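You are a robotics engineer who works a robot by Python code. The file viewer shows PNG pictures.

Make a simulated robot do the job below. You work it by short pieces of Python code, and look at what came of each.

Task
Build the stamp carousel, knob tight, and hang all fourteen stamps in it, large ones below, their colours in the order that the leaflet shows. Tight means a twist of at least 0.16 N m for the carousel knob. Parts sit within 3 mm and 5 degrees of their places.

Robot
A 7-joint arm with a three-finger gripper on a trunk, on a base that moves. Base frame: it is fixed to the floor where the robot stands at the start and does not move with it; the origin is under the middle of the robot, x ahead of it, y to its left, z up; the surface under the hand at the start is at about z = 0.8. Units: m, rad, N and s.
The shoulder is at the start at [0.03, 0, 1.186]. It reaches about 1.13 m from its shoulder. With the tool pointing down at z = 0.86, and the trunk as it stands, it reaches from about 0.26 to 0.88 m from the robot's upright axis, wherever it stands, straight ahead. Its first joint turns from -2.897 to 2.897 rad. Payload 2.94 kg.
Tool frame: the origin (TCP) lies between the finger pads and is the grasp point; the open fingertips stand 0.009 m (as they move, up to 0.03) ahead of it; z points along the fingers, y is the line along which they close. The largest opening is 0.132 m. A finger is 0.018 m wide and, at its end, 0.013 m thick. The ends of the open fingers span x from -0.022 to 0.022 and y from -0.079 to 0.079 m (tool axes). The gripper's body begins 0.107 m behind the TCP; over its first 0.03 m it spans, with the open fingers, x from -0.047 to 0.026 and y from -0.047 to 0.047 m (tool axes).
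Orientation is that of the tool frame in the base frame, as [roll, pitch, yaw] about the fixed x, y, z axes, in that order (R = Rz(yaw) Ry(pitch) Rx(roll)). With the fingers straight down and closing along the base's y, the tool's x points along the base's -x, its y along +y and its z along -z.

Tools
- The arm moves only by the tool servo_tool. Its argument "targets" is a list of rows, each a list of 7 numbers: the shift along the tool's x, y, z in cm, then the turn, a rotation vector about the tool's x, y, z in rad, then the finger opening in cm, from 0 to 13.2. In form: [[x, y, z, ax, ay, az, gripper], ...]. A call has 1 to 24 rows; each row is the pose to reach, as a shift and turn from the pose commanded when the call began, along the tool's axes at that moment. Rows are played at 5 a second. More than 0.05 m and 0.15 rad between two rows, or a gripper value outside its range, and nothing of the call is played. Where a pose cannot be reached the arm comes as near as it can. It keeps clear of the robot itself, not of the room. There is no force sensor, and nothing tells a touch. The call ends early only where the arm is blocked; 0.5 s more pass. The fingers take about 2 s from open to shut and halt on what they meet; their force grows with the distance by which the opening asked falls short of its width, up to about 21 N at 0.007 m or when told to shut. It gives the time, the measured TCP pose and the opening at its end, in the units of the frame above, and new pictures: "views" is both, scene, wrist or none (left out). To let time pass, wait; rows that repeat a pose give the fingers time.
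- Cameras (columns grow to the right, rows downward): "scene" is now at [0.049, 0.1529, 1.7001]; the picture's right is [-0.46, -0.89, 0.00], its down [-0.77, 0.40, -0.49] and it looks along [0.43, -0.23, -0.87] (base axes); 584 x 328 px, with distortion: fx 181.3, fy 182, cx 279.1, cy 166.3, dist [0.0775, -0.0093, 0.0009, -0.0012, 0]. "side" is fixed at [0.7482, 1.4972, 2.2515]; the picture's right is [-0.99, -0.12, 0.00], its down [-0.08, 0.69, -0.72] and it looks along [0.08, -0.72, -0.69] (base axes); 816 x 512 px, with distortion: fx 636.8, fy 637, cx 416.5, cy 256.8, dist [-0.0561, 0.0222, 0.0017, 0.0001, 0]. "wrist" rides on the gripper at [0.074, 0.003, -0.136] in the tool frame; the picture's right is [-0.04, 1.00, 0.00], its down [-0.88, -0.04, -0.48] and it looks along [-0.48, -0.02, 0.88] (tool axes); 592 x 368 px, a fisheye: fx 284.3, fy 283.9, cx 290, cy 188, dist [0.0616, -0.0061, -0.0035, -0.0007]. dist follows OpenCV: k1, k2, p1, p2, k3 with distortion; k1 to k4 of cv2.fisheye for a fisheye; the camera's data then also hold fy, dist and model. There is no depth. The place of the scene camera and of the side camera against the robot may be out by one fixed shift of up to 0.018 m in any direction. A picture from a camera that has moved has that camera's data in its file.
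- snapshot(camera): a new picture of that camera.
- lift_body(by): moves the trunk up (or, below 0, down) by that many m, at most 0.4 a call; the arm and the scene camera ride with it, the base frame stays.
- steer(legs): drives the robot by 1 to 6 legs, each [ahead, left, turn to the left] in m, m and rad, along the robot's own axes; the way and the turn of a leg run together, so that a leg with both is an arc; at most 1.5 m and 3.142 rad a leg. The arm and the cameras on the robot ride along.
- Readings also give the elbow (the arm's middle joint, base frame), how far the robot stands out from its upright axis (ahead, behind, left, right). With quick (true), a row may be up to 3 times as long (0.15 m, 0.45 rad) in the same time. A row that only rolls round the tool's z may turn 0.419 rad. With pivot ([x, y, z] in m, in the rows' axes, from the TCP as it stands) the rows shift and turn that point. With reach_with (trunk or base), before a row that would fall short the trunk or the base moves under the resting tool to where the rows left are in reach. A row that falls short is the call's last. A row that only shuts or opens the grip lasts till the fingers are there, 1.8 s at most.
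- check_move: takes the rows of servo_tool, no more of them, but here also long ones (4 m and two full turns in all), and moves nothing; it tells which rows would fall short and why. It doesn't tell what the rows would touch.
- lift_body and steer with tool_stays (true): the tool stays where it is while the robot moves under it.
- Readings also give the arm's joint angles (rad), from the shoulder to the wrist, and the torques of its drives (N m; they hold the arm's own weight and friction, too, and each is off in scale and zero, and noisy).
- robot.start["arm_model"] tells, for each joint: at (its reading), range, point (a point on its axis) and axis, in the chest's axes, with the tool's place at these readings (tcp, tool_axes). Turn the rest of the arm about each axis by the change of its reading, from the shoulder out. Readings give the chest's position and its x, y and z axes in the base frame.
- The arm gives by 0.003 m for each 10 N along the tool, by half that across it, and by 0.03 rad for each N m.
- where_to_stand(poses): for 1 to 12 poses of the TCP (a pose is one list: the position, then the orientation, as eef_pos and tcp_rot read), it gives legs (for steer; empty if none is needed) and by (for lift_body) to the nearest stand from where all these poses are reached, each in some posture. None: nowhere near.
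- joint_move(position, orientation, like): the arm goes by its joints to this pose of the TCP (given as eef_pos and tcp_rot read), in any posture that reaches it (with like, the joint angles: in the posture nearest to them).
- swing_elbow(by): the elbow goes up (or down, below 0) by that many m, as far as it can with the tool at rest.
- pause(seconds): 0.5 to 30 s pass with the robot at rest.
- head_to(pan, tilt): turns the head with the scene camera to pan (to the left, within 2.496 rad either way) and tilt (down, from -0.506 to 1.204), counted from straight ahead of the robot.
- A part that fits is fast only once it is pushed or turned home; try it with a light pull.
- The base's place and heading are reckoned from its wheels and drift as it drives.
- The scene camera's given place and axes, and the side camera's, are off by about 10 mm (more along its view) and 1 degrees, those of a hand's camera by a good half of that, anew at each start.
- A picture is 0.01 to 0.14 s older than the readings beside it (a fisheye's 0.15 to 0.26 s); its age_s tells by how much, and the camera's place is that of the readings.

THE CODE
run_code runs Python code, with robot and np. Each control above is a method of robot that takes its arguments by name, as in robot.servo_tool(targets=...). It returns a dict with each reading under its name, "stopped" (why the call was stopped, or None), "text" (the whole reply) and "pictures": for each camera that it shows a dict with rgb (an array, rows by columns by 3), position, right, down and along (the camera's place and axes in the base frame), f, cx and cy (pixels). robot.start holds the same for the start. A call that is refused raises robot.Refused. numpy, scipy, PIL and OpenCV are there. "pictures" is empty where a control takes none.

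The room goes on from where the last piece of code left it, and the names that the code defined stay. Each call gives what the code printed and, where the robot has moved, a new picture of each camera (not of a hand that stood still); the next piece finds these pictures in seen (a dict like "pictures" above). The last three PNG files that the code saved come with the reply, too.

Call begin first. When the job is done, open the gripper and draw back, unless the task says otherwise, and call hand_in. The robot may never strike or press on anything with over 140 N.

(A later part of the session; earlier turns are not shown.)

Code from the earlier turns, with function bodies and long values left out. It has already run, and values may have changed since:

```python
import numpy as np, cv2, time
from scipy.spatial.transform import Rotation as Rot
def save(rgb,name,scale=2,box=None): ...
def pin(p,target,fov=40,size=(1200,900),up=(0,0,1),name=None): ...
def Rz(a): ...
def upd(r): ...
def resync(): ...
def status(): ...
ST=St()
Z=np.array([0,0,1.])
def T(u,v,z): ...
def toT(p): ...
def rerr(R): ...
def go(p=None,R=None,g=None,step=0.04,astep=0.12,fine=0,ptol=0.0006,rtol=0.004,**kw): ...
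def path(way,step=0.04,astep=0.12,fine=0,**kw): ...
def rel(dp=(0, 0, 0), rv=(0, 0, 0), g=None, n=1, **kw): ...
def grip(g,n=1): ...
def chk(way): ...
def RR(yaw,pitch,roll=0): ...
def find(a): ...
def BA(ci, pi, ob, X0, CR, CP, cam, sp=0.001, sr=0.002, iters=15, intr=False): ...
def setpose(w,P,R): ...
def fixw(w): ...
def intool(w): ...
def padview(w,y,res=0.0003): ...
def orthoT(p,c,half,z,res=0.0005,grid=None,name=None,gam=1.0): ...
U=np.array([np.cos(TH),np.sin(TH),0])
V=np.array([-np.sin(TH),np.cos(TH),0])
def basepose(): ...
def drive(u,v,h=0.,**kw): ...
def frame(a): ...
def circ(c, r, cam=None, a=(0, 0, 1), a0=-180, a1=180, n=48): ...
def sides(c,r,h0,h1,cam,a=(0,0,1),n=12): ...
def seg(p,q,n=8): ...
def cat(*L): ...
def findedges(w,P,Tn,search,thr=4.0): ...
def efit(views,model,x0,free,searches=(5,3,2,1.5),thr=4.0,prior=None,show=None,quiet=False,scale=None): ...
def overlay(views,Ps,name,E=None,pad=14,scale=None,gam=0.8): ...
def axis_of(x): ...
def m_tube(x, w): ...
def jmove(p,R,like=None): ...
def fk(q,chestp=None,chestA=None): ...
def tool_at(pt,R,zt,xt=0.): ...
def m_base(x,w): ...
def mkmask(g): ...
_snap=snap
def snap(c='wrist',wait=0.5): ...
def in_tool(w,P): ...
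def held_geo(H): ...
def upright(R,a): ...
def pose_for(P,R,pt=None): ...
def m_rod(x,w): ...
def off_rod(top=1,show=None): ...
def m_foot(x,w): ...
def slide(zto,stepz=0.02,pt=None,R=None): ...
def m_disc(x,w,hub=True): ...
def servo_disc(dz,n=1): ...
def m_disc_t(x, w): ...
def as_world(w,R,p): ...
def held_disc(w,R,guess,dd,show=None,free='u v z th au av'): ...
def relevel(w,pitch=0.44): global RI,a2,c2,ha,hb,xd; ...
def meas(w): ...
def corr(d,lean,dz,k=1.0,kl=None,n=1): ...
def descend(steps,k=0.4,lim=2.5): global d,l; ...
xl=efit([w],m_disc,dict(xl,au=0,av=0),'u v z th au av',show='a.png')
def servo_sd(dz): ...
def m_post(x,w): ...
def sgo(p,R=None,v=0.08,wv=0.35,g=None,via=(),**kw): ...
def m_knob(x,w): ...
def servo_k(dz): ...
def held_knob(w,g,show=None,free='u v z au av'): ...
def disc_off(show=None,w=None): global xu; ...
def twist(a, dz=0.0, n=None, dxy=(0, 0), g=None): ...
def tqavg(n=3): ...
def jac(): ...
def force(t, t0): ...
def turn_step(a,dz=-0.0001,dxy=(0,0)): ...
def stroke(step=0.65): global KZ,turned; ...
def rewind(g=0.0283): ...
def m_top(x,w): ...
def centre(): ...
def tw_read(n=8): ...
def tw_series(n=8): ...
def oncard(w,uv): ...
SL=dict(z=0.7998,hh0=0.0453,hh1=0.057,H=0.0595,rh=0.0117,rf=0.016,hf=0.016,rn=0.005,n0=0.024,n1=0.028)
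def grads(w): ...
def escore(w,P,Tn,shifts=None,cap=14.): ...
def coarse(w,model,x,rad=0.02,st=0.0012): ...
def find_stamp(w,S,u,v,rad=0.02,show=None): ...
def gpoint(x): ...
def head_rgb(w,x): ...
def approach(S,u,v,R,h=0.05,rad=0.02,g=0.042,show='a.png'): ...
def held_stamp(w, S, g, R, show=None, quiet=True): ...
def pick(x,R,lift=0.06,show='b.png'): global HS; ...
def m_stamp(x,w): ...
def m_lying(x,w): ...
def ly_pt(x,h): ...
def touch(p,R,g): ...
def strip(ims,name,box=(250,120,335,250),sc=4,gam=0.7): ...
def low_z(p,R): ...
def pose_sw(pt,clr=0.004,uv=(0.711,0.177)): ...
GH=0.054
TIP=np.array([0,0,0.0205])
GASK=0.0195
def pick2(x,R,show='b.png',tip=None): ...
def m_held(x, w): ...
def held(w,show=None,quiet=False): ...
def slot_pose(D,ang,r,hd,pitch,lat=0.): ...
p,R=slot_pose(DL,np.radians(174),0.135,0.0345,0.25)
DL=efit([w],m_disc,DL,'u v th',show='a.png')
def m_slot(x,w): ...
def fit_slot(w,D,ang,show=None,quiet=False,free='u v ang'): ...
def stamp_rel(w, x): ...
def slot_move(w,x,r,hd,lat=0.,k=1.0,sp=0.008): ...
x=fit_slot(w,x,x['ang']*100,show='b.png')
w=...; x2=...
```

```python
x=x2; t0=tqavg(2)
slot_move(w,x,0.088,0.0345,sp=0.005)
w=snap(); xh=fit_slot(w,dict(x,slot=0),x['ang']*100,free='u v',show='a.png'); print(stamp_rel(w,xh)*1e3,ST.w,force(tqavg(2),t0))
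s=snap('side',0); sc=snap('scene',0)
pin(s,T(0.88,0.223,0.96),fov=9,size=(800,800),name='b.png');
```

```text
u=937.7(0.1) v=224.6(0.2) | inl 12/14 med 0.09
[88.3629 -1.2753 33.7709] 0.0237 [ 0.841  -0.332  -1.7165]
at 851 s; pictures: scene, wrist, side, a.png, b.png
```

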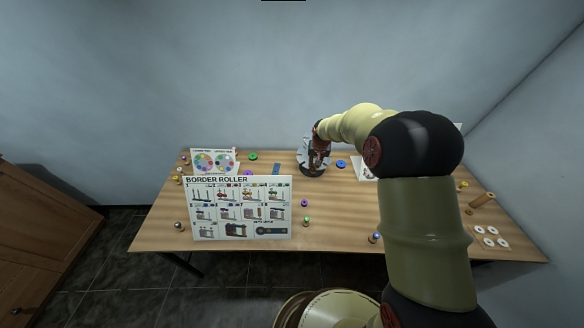

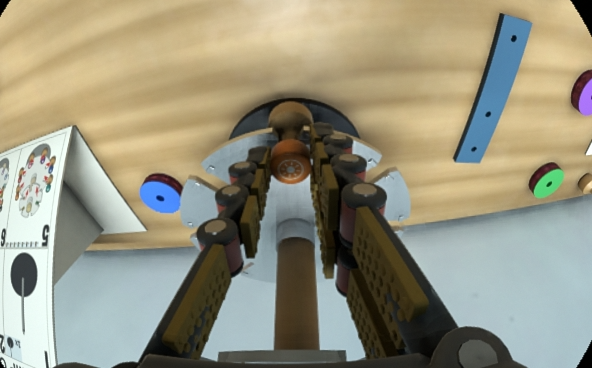

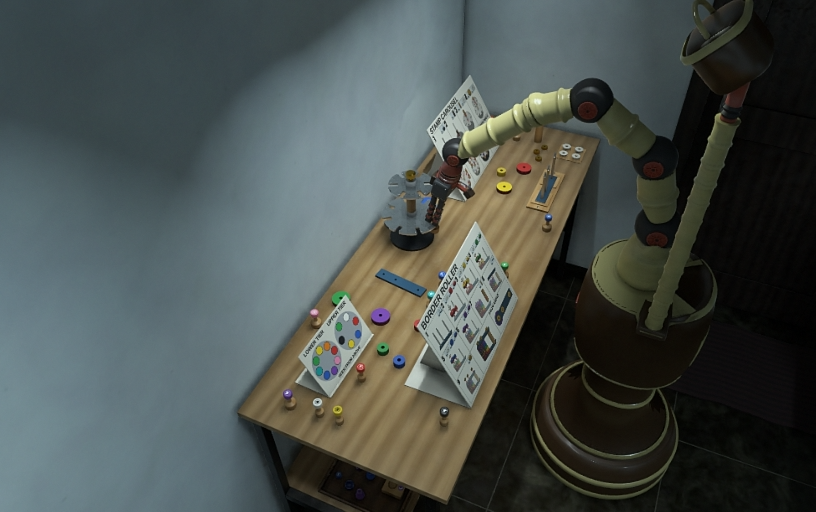

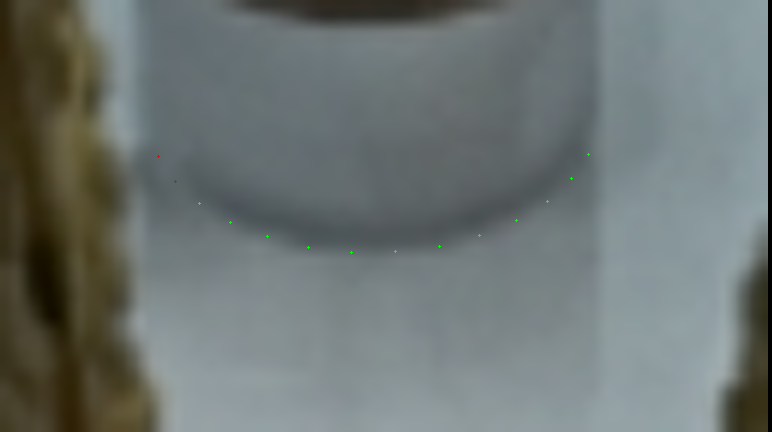

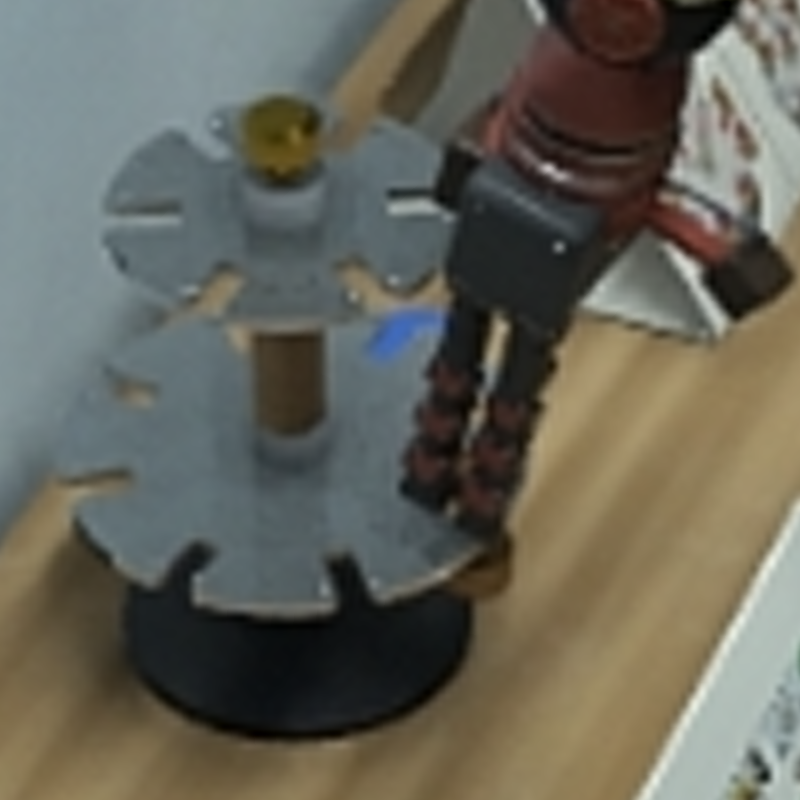

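```python
slot_move(w,xh,0.0755,0.035,lat=-0.0005,sp=0.004)
w=snap(); xh=fit_slot(w,xh,x['ang']*100,free='u v'); print(stamp_rel(w,xh)*1e3,ST.w,force(tqavg(2),t0))
s=snap('side',0)
pin(s,T(0.88,0.223,0.96),fov=9,size=(800,800),name='b.png'); save(w['rgb'],'a.png',3,(150,80,440,368))
```

```text
u=937.6(0.1) v=224.8(0.2) | inl 11/14 med 0.04
[75.0699  1.0975 36.342 ] 0.0237 [ 0.8759  0.1701 -1.9811]
at 853 s; pictures: scene, wrist, side, b.png, a.png
```

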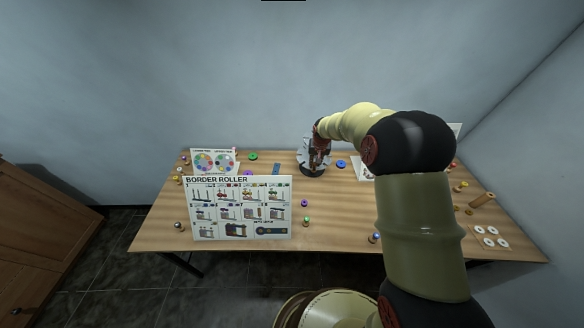

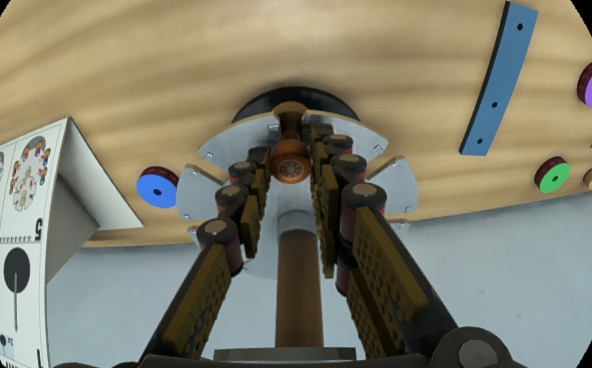

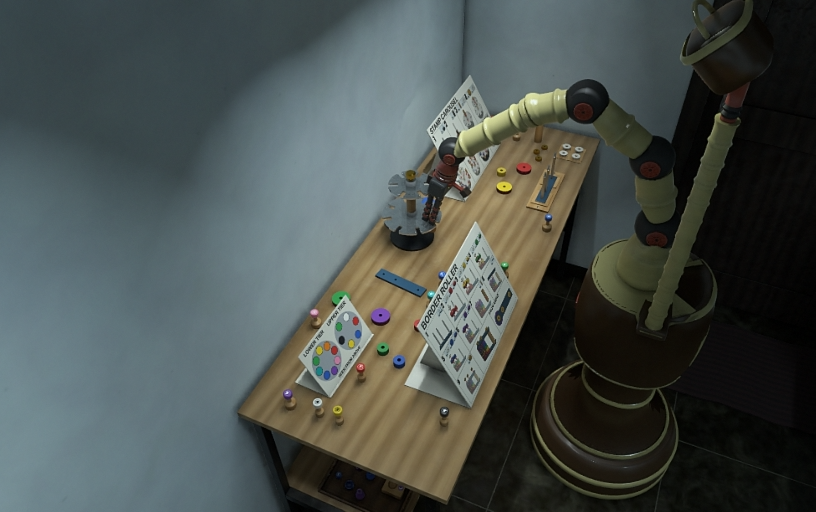

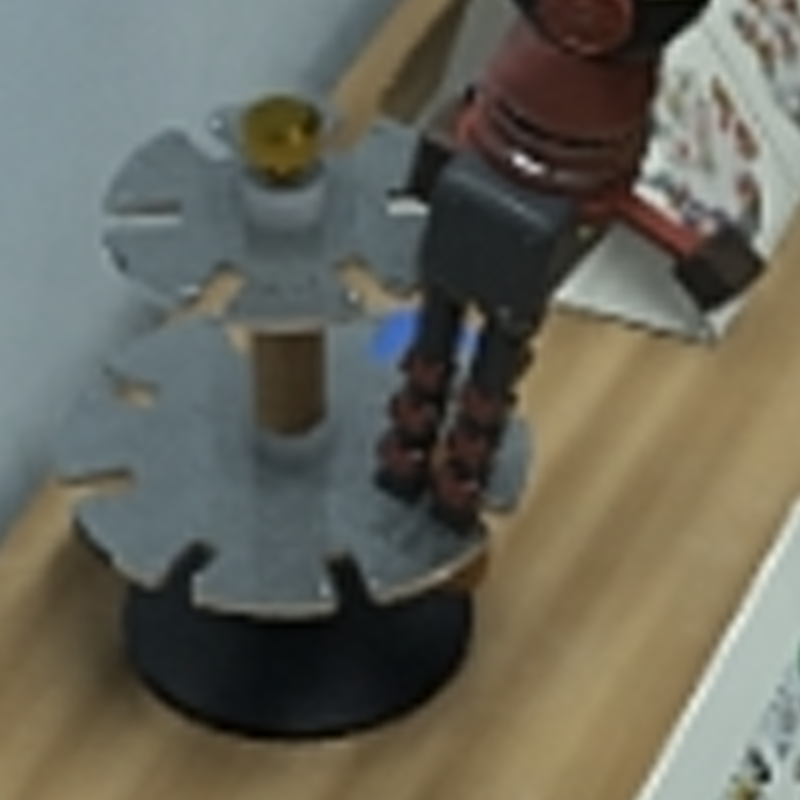

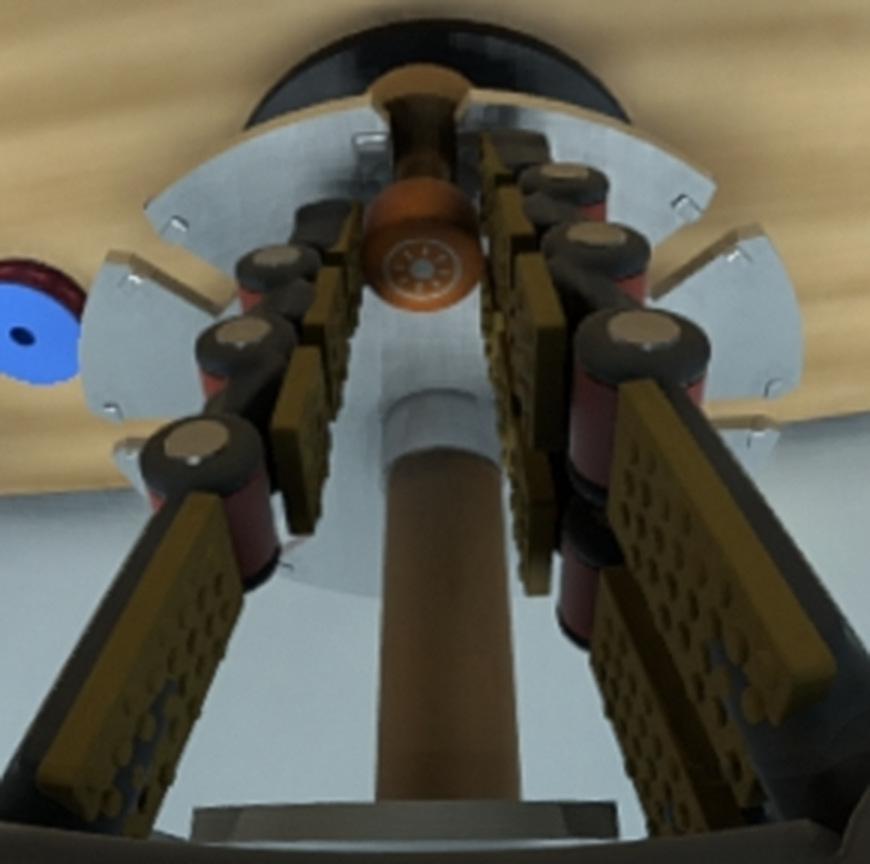

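```python
def arc(w,x,dang,wv=0.25):
    R=w['cR']; c=T(x['u'],x['v'],0)-w['cp']; c[2]=0
    n=int(np.clip(np.ceil(abs(dang)/wv*5),3,23)); rows=[]
    for i in range(1,n+1):
        t=dang*(0.5-0.5*np.cos(np.pi*i/n)); d=c-Rz(t)@c
        rows.append([float(k) for k in list(R.T@d*100)+list(R.T@Z*t)+[ST.g*100]])
    r=upd(robot.servo_tool(targets=rows)); resync()
    if 'out of reach' in r['text'] or r['stopped']: print(r['text'][:600]); raise RuntimeError('arc')
    return dict(x,ang=x['ang']+dang/100)
def m_seat(x,w):
    # hub base and the near rim either side of the slot (lower edge of the plate and upper edge)
    cam=w['position']; c=T(x['u'],x['v'],x['z']); t=x['ang']*100; N=x['N']; L=[circ(c,x['rh'],cam,Z,-75,75,14)]
    d=(x['hw']+0.007)/x['R']
    for s in (1,-1):
        tt=t+s*np.linspace(d,2*np.pi/N-d,12); E=np.cos(tt)[:,None]*U+np.sin(tt)[:,None]*V
        L.append((c+x['R']*E,np.cross(Z,E)))
    return cat(*L)
xs1=efit([w],m_seat,xh,'u v z',show='a.png'); print(stamp_rel(w,xs1)*1e3)
xh=arc(w,xh,np.radians(135)-xh['ang']*100)
w=snap(); xh=fit_slot(w,xh,xh['ang']*100,free='u v'); print(stamp_rel(w,xh)*1e3,ST.w)
xs1=efit([w],m_seat,xh,'u v z',show='b.png'); print(stamp_rel(w,xs1)*1e3)
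```

```text
u=937.0(0.1) v=225.1(0.1) z=897.0(0.2) | inl 35/38 med 0.07
[74.4698  1.2974 36.8779]
u=936.0(0.2) v=225.3(0.3) | inl 9/14 med 0.35
[74.3281 -0.8763 34.1461] 0.0237
u=936.5(0.2) v=227.5(0.3) z=897.2(0.5) | inl 27/38 med 0.28
[73.1099  1.0178 34.9019]
at 857 s; pictures: scene, wrist, side, a.png, b.png
```

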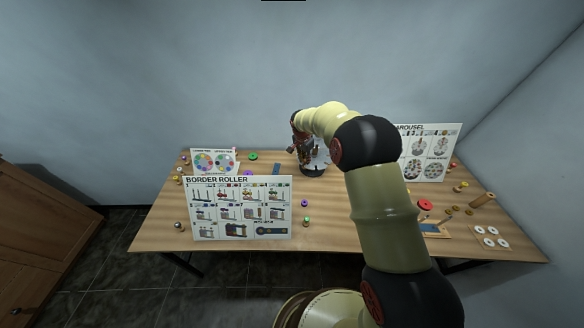

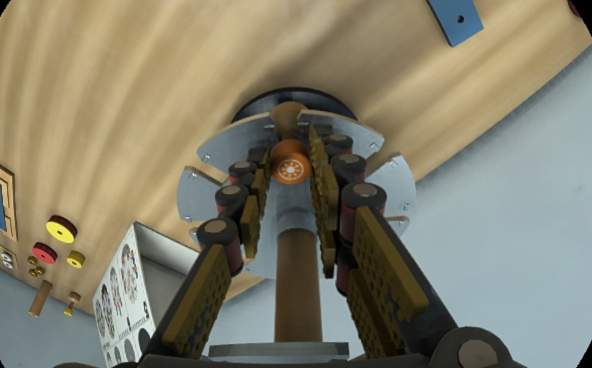

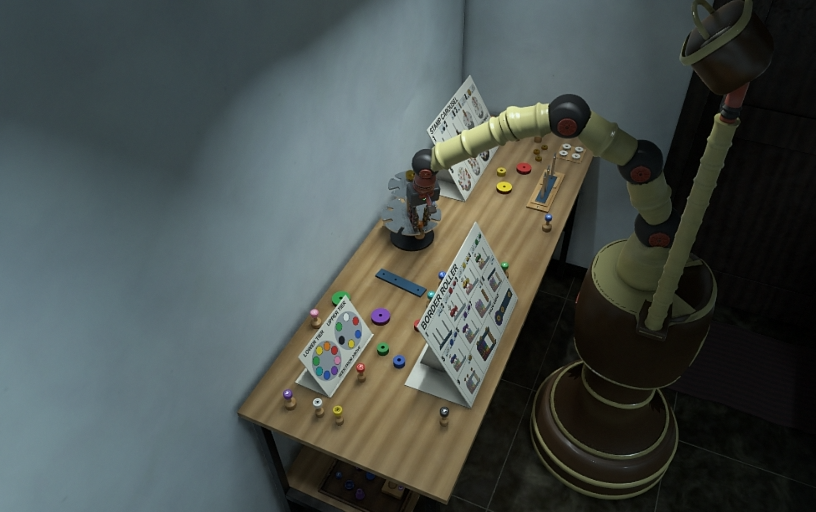

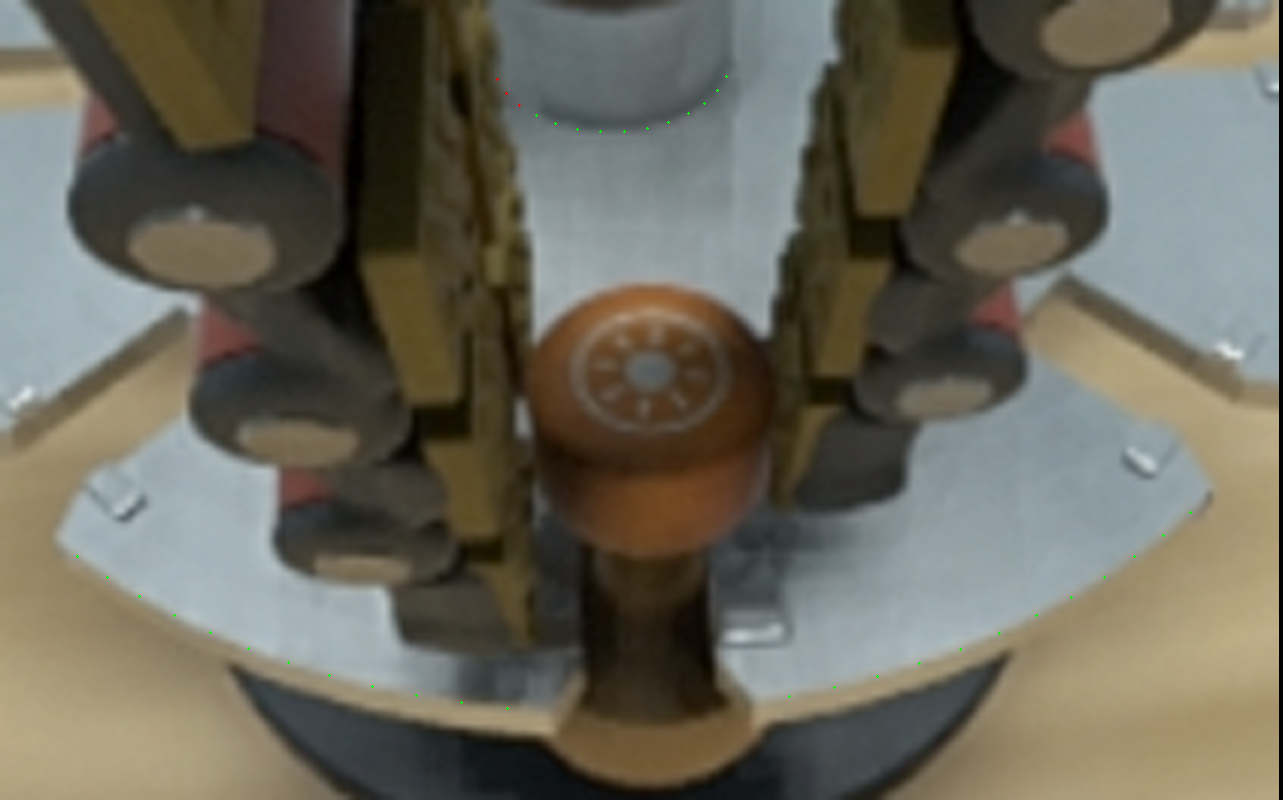

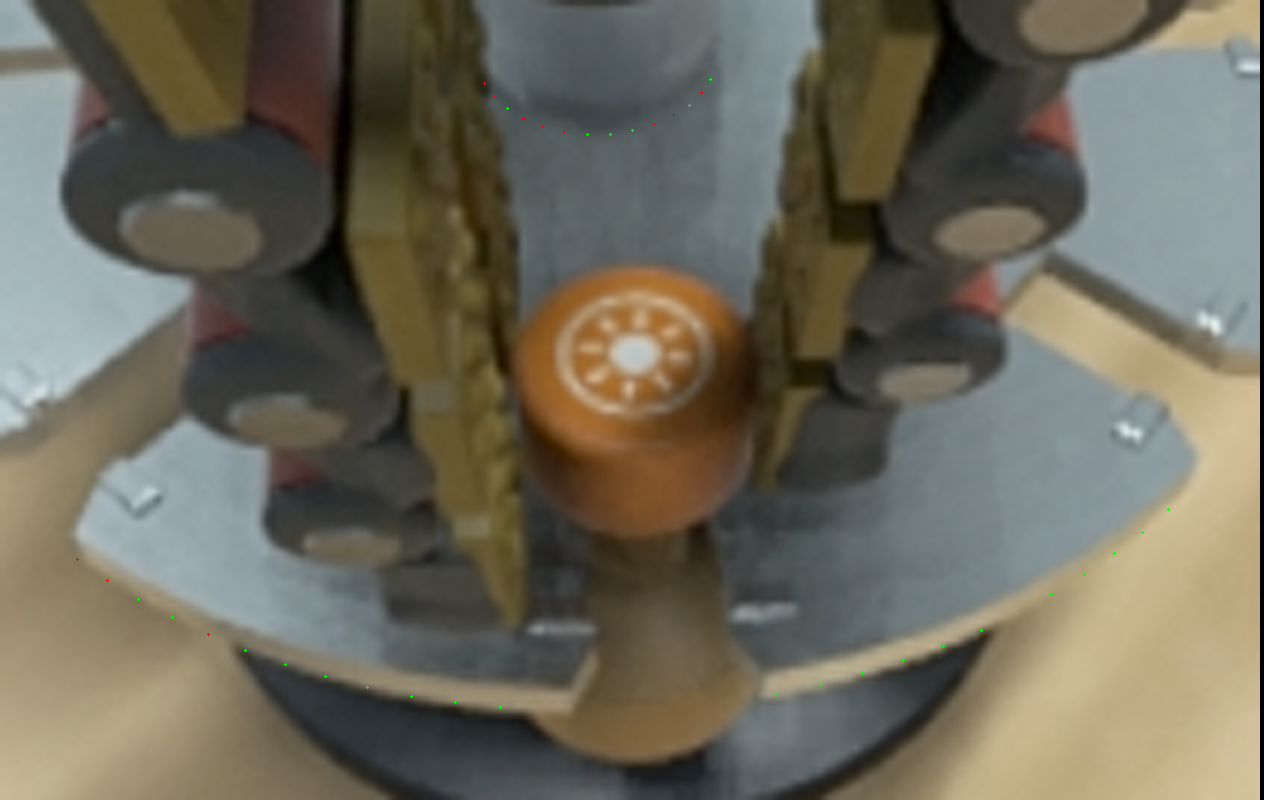

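```python
rel(-Z*0.002,n=2); wa=snap()
grip(0.032,2); wb=snap()
t=xh['ang']*100; er=U*np.cos(t)+V*np.sin(t)
rel(-ST.R[:,2]*0.028+er*0.006,n=5); wc=snap()
rel(er*0.02+Z*0.01,g=0.05,n=4); wd=snap()
strip([wa,wb,wc,wd],'a.png',box=(245,85,340,250),sc=3); save(wd['rgb'],'b.png',3,(150,60,440,330))
```

```text
at 863 s; pictures: scene, wrist, side, a.png, b.png
```

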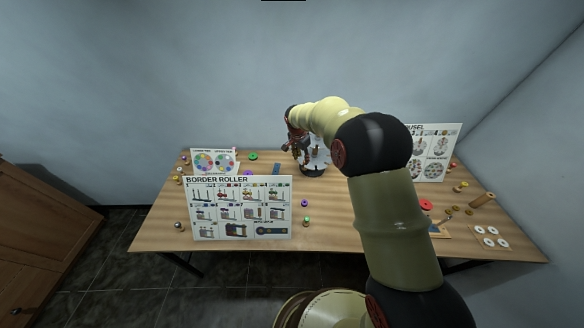

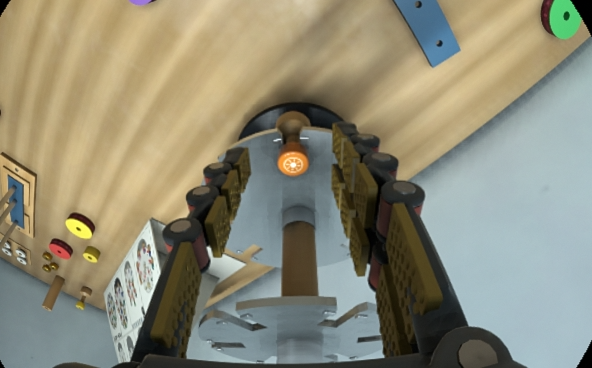

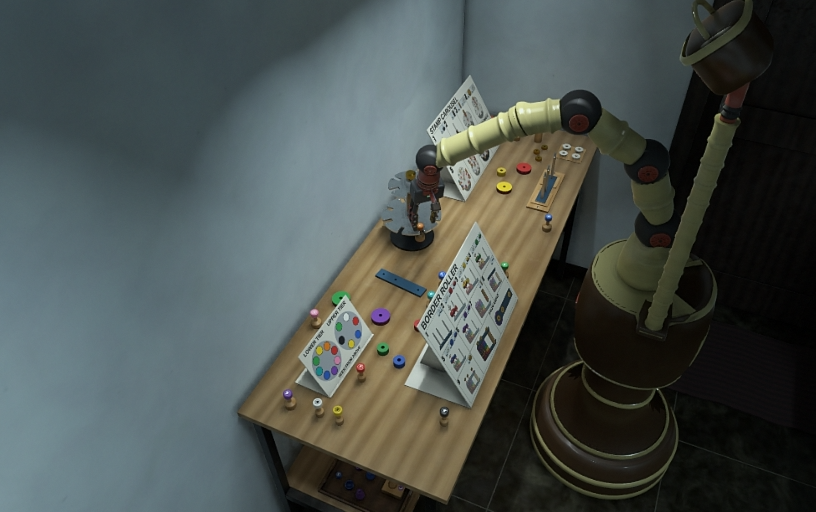

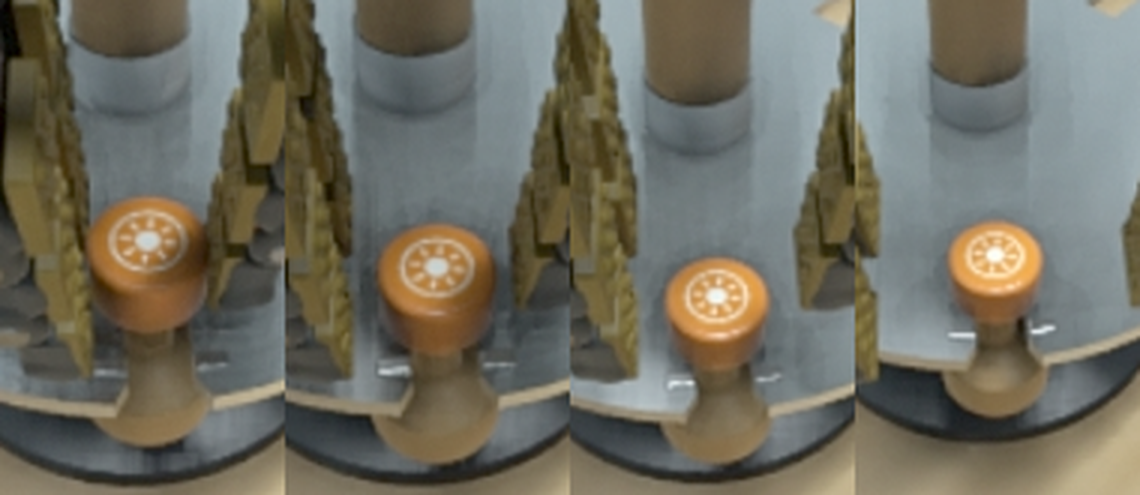

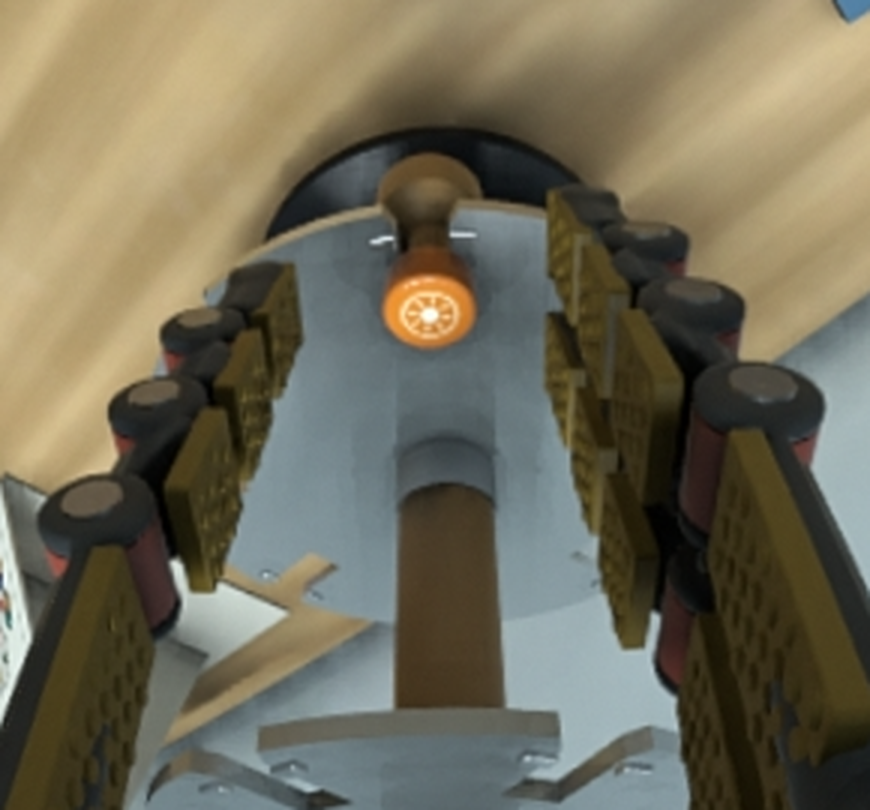

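```python
def m_rim2(x,w):
    # hub base, upper and lower edge of the near rim
    cam=w['position']; c=T(x['u'],x['v'],x['z']); t=x['ang']*100; N=x['N']; L=[circ(c,x['rh'],cam,Z,-75,75,14)]
    d=(x['hw']+0.008)/x['R']
    for s in (1,-1):
        tt=t+s*np.linspace(d,2*np.pi/N-d,10); E=np.cos(tt)[:,None]*U+np.sin(tt)[:,None]*V
        L.append((c+x['R']*E,np.cross(Z,E))); L.append((c+x['R']*E-Z*x['t'],np.cross(Z,E)))
    return cat(*L)
def hung_r(w,x,S,r0=0.0745,show=None):
    xd=efit([w],m_rim2,x,'u v',searches=(2.5,2,1.5),quiet=True)
    t=xd['ang']*100; s=dict(S,u=xd['u']+r0*np.cos(t),v=xd['v']+r0*np.sin(t),z=xd['z']-S['hh0'],foot=0)
    s=efit([w],m_stamp,s,'u v',searches=(4,3,2,1.5),quiet=True)
    d=np.array([s['u']-xd['u'],s['v']-xd['v']])
    if show: overlay([w],[np.vstack([m_stamp(s,w)[0],m_rim2(xd,w)[0]])],show)
    print('  hung r %.1f ang %.1f  disc %.1f %.1f inl %d/%d stamp %d/%d'%(np.linalg.norm(d)*1e3,np.degrees(np.arctan2(d[1],d[0]))%360,xd['u']*1e3,xd['v']*1e3,xd['_n'],xd['_N'],s['_n'],s['_N']))
    return xd,s
for k,nm in ((wb,None),(wc,'a.png'),(wd,'b.png')): xd,s=hung_r(k,xh,SL,show=nm)
```

```text
hung r 74.9 ang 136.1  disc 938.2 225.9 inl 45/54 stamp 29/36
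  hung r 74.7 ang 136.1  disc 936.7 226.5 inl 47/54 stamp 27/36
  hung r 75.1 ang 135.9  disc 936.8 226.1 inl 32/54 stamp 24/36
at 863 s; pictures: a.png, b.png
```

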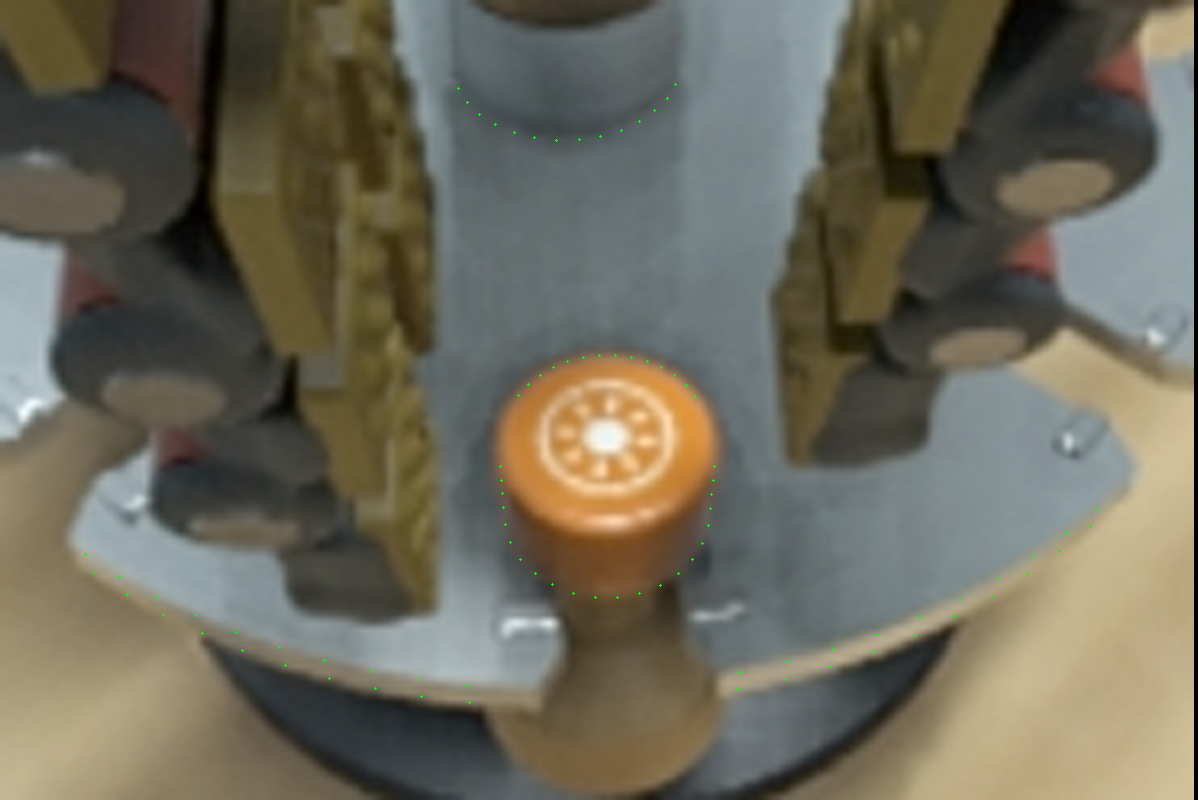

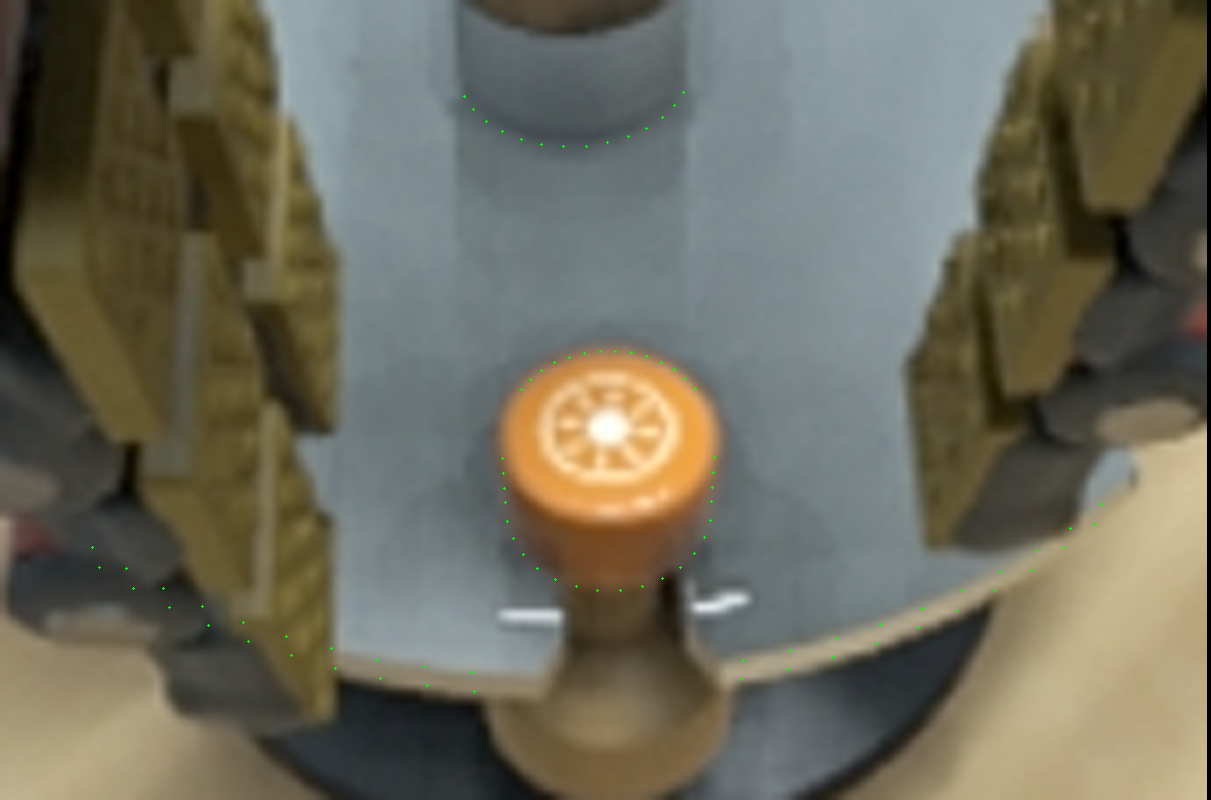

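```python
PL=0.25
def _box(x0,x1,y0,y1,z0,z1,n=(3,3,4)):
    return np.array(np.meshgrid(np.linspace(x0,x1,n[0]),np.linspace(y0,y1,n[1]),np.linspace(z0,z1,n[2]))).reshape(3,-1).T
def hand_pts(g,held=False):
    P=[]
    for z in np.linspace(-0.107,0.03,12):
        o=g/2+0.014 if z>0.015 else g/2+0.02 if z>-0.03 else max(g/2+0.02,0.036+0.011*(-0.03-z)/0.077)
        P+=[[x,y,z] for x in (-0.022,0,0.022) for y in (g/2,o)]+[[x,-y,z] for x in (-0.01,0.01) for y in (g/2,o)]
    P=[np.array(P),_box(-0.028,0.028,-0.047,0.047,-0.15,-0.107),_box(-0.047,-0.028,-0.03,0.03,-0.15,-0.107),_box(0.03,0.112,-0.024,0.024,-0.185,-0.128,(5,3,3))]
    t=np.linspace(0,2*np.pi,12,endpoint=False)
    for z in np.linspace(-0.15,-0.36,8): P.append(np.c_[0.052*np.cos(t),0.052*np.sin(t),z+0*t])
    if held:
        a=HS['a']; e1=np.cross(a,[0,1,0]); e1/=np.linalg.norm(e1); e2=np.cross(a,e1)
        for h in (0,0.019): P.append(HS['g']+a*(h-GH)+0.016*(np.cos(t)[:,None]*e1+np.sin(t)[:,None]*e2))
    return np.vstack(P)
def sd_prism(Q,poly,v0,v1):
    q=Q[:,[0,2]]; poly=np.array(poly); d=np.full(len(Q),9.); ins=np.ones(len(Q),bool)
    for a,b in zip(poly,np.roll(poly,-1,0)):
        e=b-a; t=np.clip((q-a)@e/(e@e),0,1); d=np.minimum(d,np.linalg.norm(q-a-t[:,None]*e,axis=1)); ins&=(e[0]*(q-a)[:,1]-e[1]*(q-a)[:,0])<0
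    d=np.where(ins,-d,d); dv=np.maximum(v0-Q[:,1],Q[:,1]-v1)
    return np.where((d<0)&(dv<0),np.maximum(d,dv),np.hypot(np.maximum(d,0),np.maximum(dv,0)))
def sd_cyl(Q,u,v,r,z0,z1):
    d=np.hypot(Q[:,0]-u,Q[:,1]-v)-r; dz=np.maximum(z0-Q[:,2],Q[:,2]-z1)
    return np.where((d<0)&(dz<0),np.maximum(d,dz),np.hypot(np.maximum(d,0),np.maximum(dz,0)))
CAR=[0.937,0.226]
LOOSE={'Lgreen':(0.597,0.295),'Lblue':(0.535,0.02),'Lteal':(0.752,0.488),'Lpurple':(0.946,0.957),'Lpink':(1.028,0.691),'Lyellow':(0.80,-0.48),'Lred':(0.92,-0.505),
 'Sblue':(0.752,0.401),'Sred':(0.816,0.804),'Syellow':(0.804,0.946),'Swhite':(0.863,0.948),'Sblack':(0.55,0.86),'Sgreen':(0.99,-0.51)}
def dists(Q,skip=()):
    D={'border':sd_prism(Q,[(0.52,0.8),(0.674,1.065),(0.715,0.8)],0.355,0.775),'leaflet':sd_prism(Q,[(0.84,0.8),(1.0,1.065),(1.04,0.8)],-0.44,-0.02),
     'card':sd_prism(Q,[(0.86,0.8),(0.95,0.955),(0.985,0.8)],0.65,0.89),'jig':sd_prism(Q,[(0.575,0.8),(0.575,0.955),(0.625,0.955),(0.625,0.8)],-0.31,-0.10),
     'wall':1.085-Q[:,0],'rwall':Q[:,1]+0.62,'handle':sd_cyl(Q,0.715,-0.5,0.018,0.8,0.905),'table':Q[:,2]-0.7995,'spacer':sd_cyl(Q,0.695,0.2865,0.017,0.8,0.822),
     'lower':sd_cyl(Q,*CAR,0.098,0.8,0.913),'upper':sd_cyl(Q,*CAR,0.073,0.97,1.037),'knob':sd_cyl(Q,*CAR,0.02,0.8,1.068)}
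    for k,(u,v) in LOOSE.items(): D[k]=sd_cyl(Q,u,v,0.016,0.8,0.862)
    return {k:d.min() for k,d in D.items() if k not in skip}
def clear(p,R,g=None,via=(),held=False,skip=(),p0=None,R0=None,n=25):
    p0=ST.p if p0 is None else p0; R0=ST.R if R0 is None else R0; g=ST.g if g is None else g
    pts=[p0]+[np.array(q,float) for q in via]+[np.array(p,float)]
    Ls=np.r_[0,np.cumsum([np.linalg.norm(b-a) for a,b in zip(pts,pts[1:])])]+1e-9*np.arange(len(pts))
    rv=Rot.from_matrix(R0.T@R).as_rotvec(); H=hand_pts(max(g,ST.w),held); best={}
    for t in np.linspace(0,1,n):
        q=np.array([np.interp(t*Ls[-1],Ls,[x[k] for x in pts]) for k in range(3)]); W=q+H@(R0@Rot.from_rotvec(rv*t).as_matrix()).T
        for k,d in dists(np.c_[W@U,W@V,W[:,2]],skip).items(): best[k]=min(best.get(k,9),d)
    return sorted(best.items(),key=lambda kv:kv[1])
def safe(p,R,g=None,via=(),held=False,skip=(),m=0.012,v=0.12,wv=0.42):
    c=clear(p,R,g,via,held,skip); print('  clear',', '.join('%s %.0f'%(k,d*1e3) for k,d in c[:3]))
    if c[0][1]<m: raise RuntimeError('too close')
    r=sgo(p,R,v=v,wv=wv,g=g,via=via)
    if held and abs(ST.w-HS['w'])>0.0006: raise RuntimeError('grip changed %.4f'%ST.w)
    return r
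def app_pose(name,R,h=0.05):
    u,v=LOOSE[name]; return T(u,v,0.7995+GH+h)-R@TIP
safe(T(0.80,0.235,0.99),RR(0,PL),g=0.042,m=0.005)
Rg=RR(np.pi/2,PL)
safe(T(0.66,0.21,0.97),RR(0.8,PL)); safe(app_pose('Lgreen',Rg),Rg)
xs=approach(SL,*LOOSE['Lgreen'],Rg)
print(clear(gpoint(xs)-Rg@TIP,Rg,skip=['Lgreen'])[:3])
```

```text
clear upper 18, lower 31, border 37
  clear upper 41, lower 57, border 90
  clear Lgreen 30, border 36, spacer 84
stamp at 589.2 284.8 inl 52/68 foot r 15.8 rgb [62. 83. 44.]
[('border', np.float64(0.03672506444403449)), ('table', np.float64(0.03935244489014944)), ('spacer', np.float64(0.057817432047398185))]
at 871 s; pictures: scene, wrist, side, a.png
```

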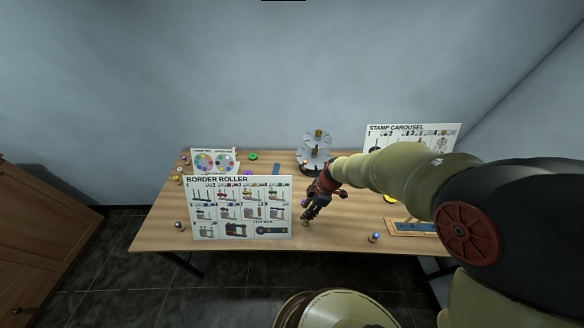

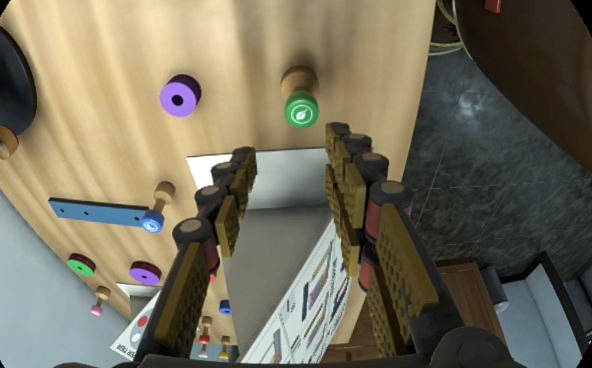

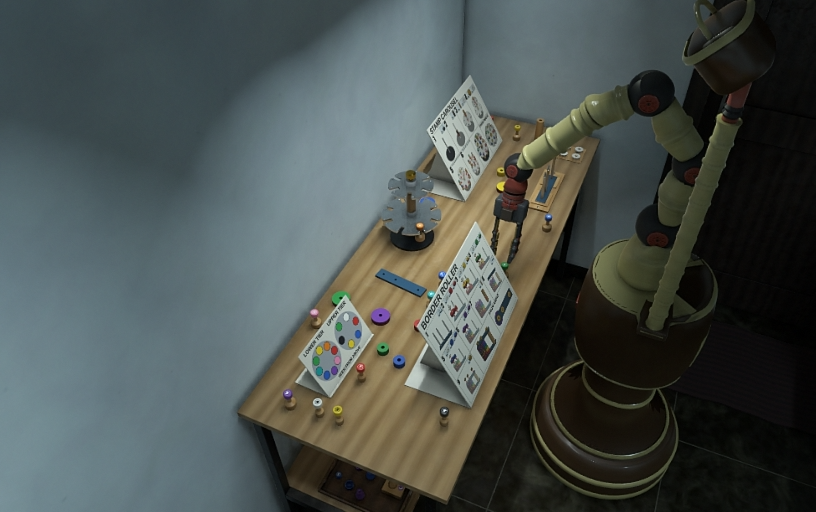

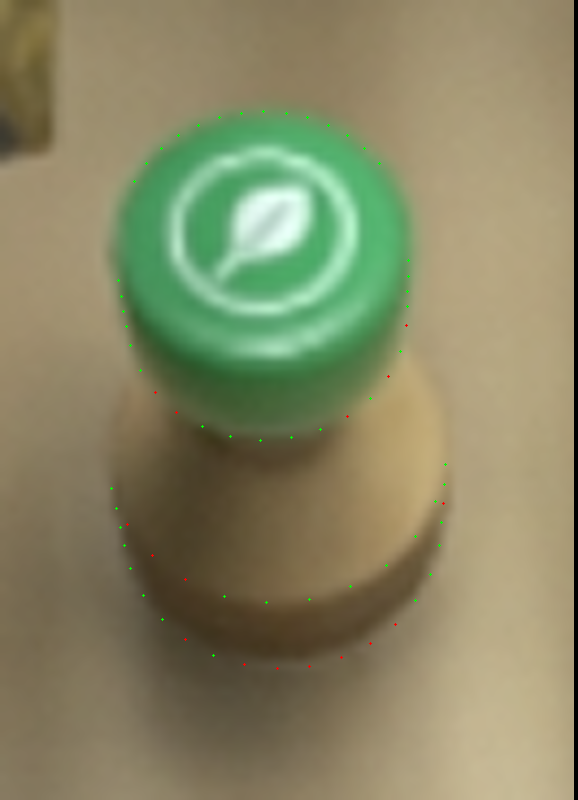

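```python
def pick2(x,R,name,show='b.png',tip=None,lift=0.06):
    tip=TIP if tip is None else tip
    x=dict(x); LOOSE[name]=(x['u'],x['v'])
    c=clear(gpoint(x)-R@tip,R,skip=[name]); print('  clear',', '.join('%s %.0f'%(k,d*1e3) for k,d in c[:3]))
    if c[0][1]<0.006: raise RuntimeError('too close')
    sgo(gpoint(x)+Z*0.018-R@tip,R,v=0.06)
    for it in range(4):
        w=snap(); x=efit([w],m_stamp,x,'u v',searches=(4,3,2,1.5),quiet=True)
        d=gpoint(x)-(w['cp']+w['cR']@tip)
        print('  to go',np.round(toT(d)*1e3,1),'inl %d/%d'%(x['_n'],x['_N']))
        if x['_n']<0.42*x['_N']:
            overlay([w],[m_stamp(x,w)[0]],'c.png'); raise RuntimeError('poor fit')
        if np.abs(toT(d)).max()<0.0013 or it==3: break
        rel(d if it==0 else 0.6*d,n=max(1,int(np.ceil(np.linalg.norm(d)/0.005))))
    HS.clear(); HS.update(S=x,g=in_tool(w,gpoint(x)),a=w['cR'].T@Z,R=R,name=name)
    grip(GASK,2); w1=snap()
    if not 0.0225<ST.w<0.0245: raise RuntimeError('width %.4f'%ST.w)
    HS['w']=ST.w; del LOOSE[name]
    rel(Z*0.005,n=2); upd(robot.pause(seconds=1)); w2=snap()
    g,a,xx=held_stamp(w2,x,HS['g'],R)
    print('  width',HS['w'],ST.w,'g before',(HS['g']*1e3).round(1),'fit',(g*1e3).round(1),'lean',round(xx['au'],3),round(xx['av'],3),'inl',xx['_n'])
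    # keep the measured line of sight, depth between the two estimates
    cam=in_tool(w2,w2['position']); zz=0.6*HS['g'][2]+0.4*(g[2]-0.001); HS['g']=cam+(g-cam)*(zz-cam[2])/(g[2]-cam[2]); HS['a']=a
    print('  g',(HS['g']*1e3).round(1))
    strip([w,w1,w2],show,box=(250,90,335,205),sc=3)
    if abs(ST.w-HS['w'])>0.0004: raise RuntimeError('grip changed')
    sgo(ST.p+Z*lift,R,v=0.08)
    if abs(ST.w-HS['w'])>0.0004: raise RuntimeError('grip changed')
    return x
xs=pick2(xs,Rg,'Lgreen',lift=0.05)
DL.update(u=0.937,v=0.226,z=0.8965)
def to_mouth(D,ang,pitch,r=0.135,hd=0.0345,via=(),show='a.png',m=0.008):
    p,R=slot_pose(D,ang,r,hd,pitch)
    safe(p,R,via=via,held=True,m=m)
    w=snap()
    best=None
    for da in (0,-0.05,0.05,-0.1,0.1):
        x=efit([w],m_slot,dict(D,ang=(ang+da)/100),'u v ang',searches=(7,4,2,1.5),quiet=True)
        if best is None or x['_n']>best['_n']: best=x
        if x['_n']>=32: break
    x=efit([w],m_slot,best,'u v z ang',searches=(2,1.5),prior={'z':0.003},show=show)
    print('  rel',(stamp_rel(w,x)*1e3).round(1),'ang %.1f'%np.degrees(x['ang']*100))
    return w,x
safe(T(0.72,0.14,0.94),RR(0.8,PL),held=True)
w,x=to_mouth(DL,np.radians(226),PL)
```

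```text
clear border 37, table 39, spacer 58
  to go [ -0.8   0.8 -18.6] inl 52/68
  to go [-0.5 -1.9 -0.1] inl 45/68
  to go [-0.5 -0.5  0. ] inl 45/68
  width 0.0238 0.0238 g before [ 0.5  0.5 20.4] fit [-1.3  0.  23.6] lean -0.007 0.0 inl 37
  g [-0.3  0.1 21.3]
  clear border 46, table 56, spacer 57
  clear lower 14, upper 51, table 62
u=937.7(0.8) v=226.9(0.8) z=896.2(0.8) ang=39.5(0.0) | inl 32/34 med 0.18
  rel [136.3   1.1  35.5] ang 226.6
at 885 s; pictures: scene, wrist, side, b.png, a.png
```

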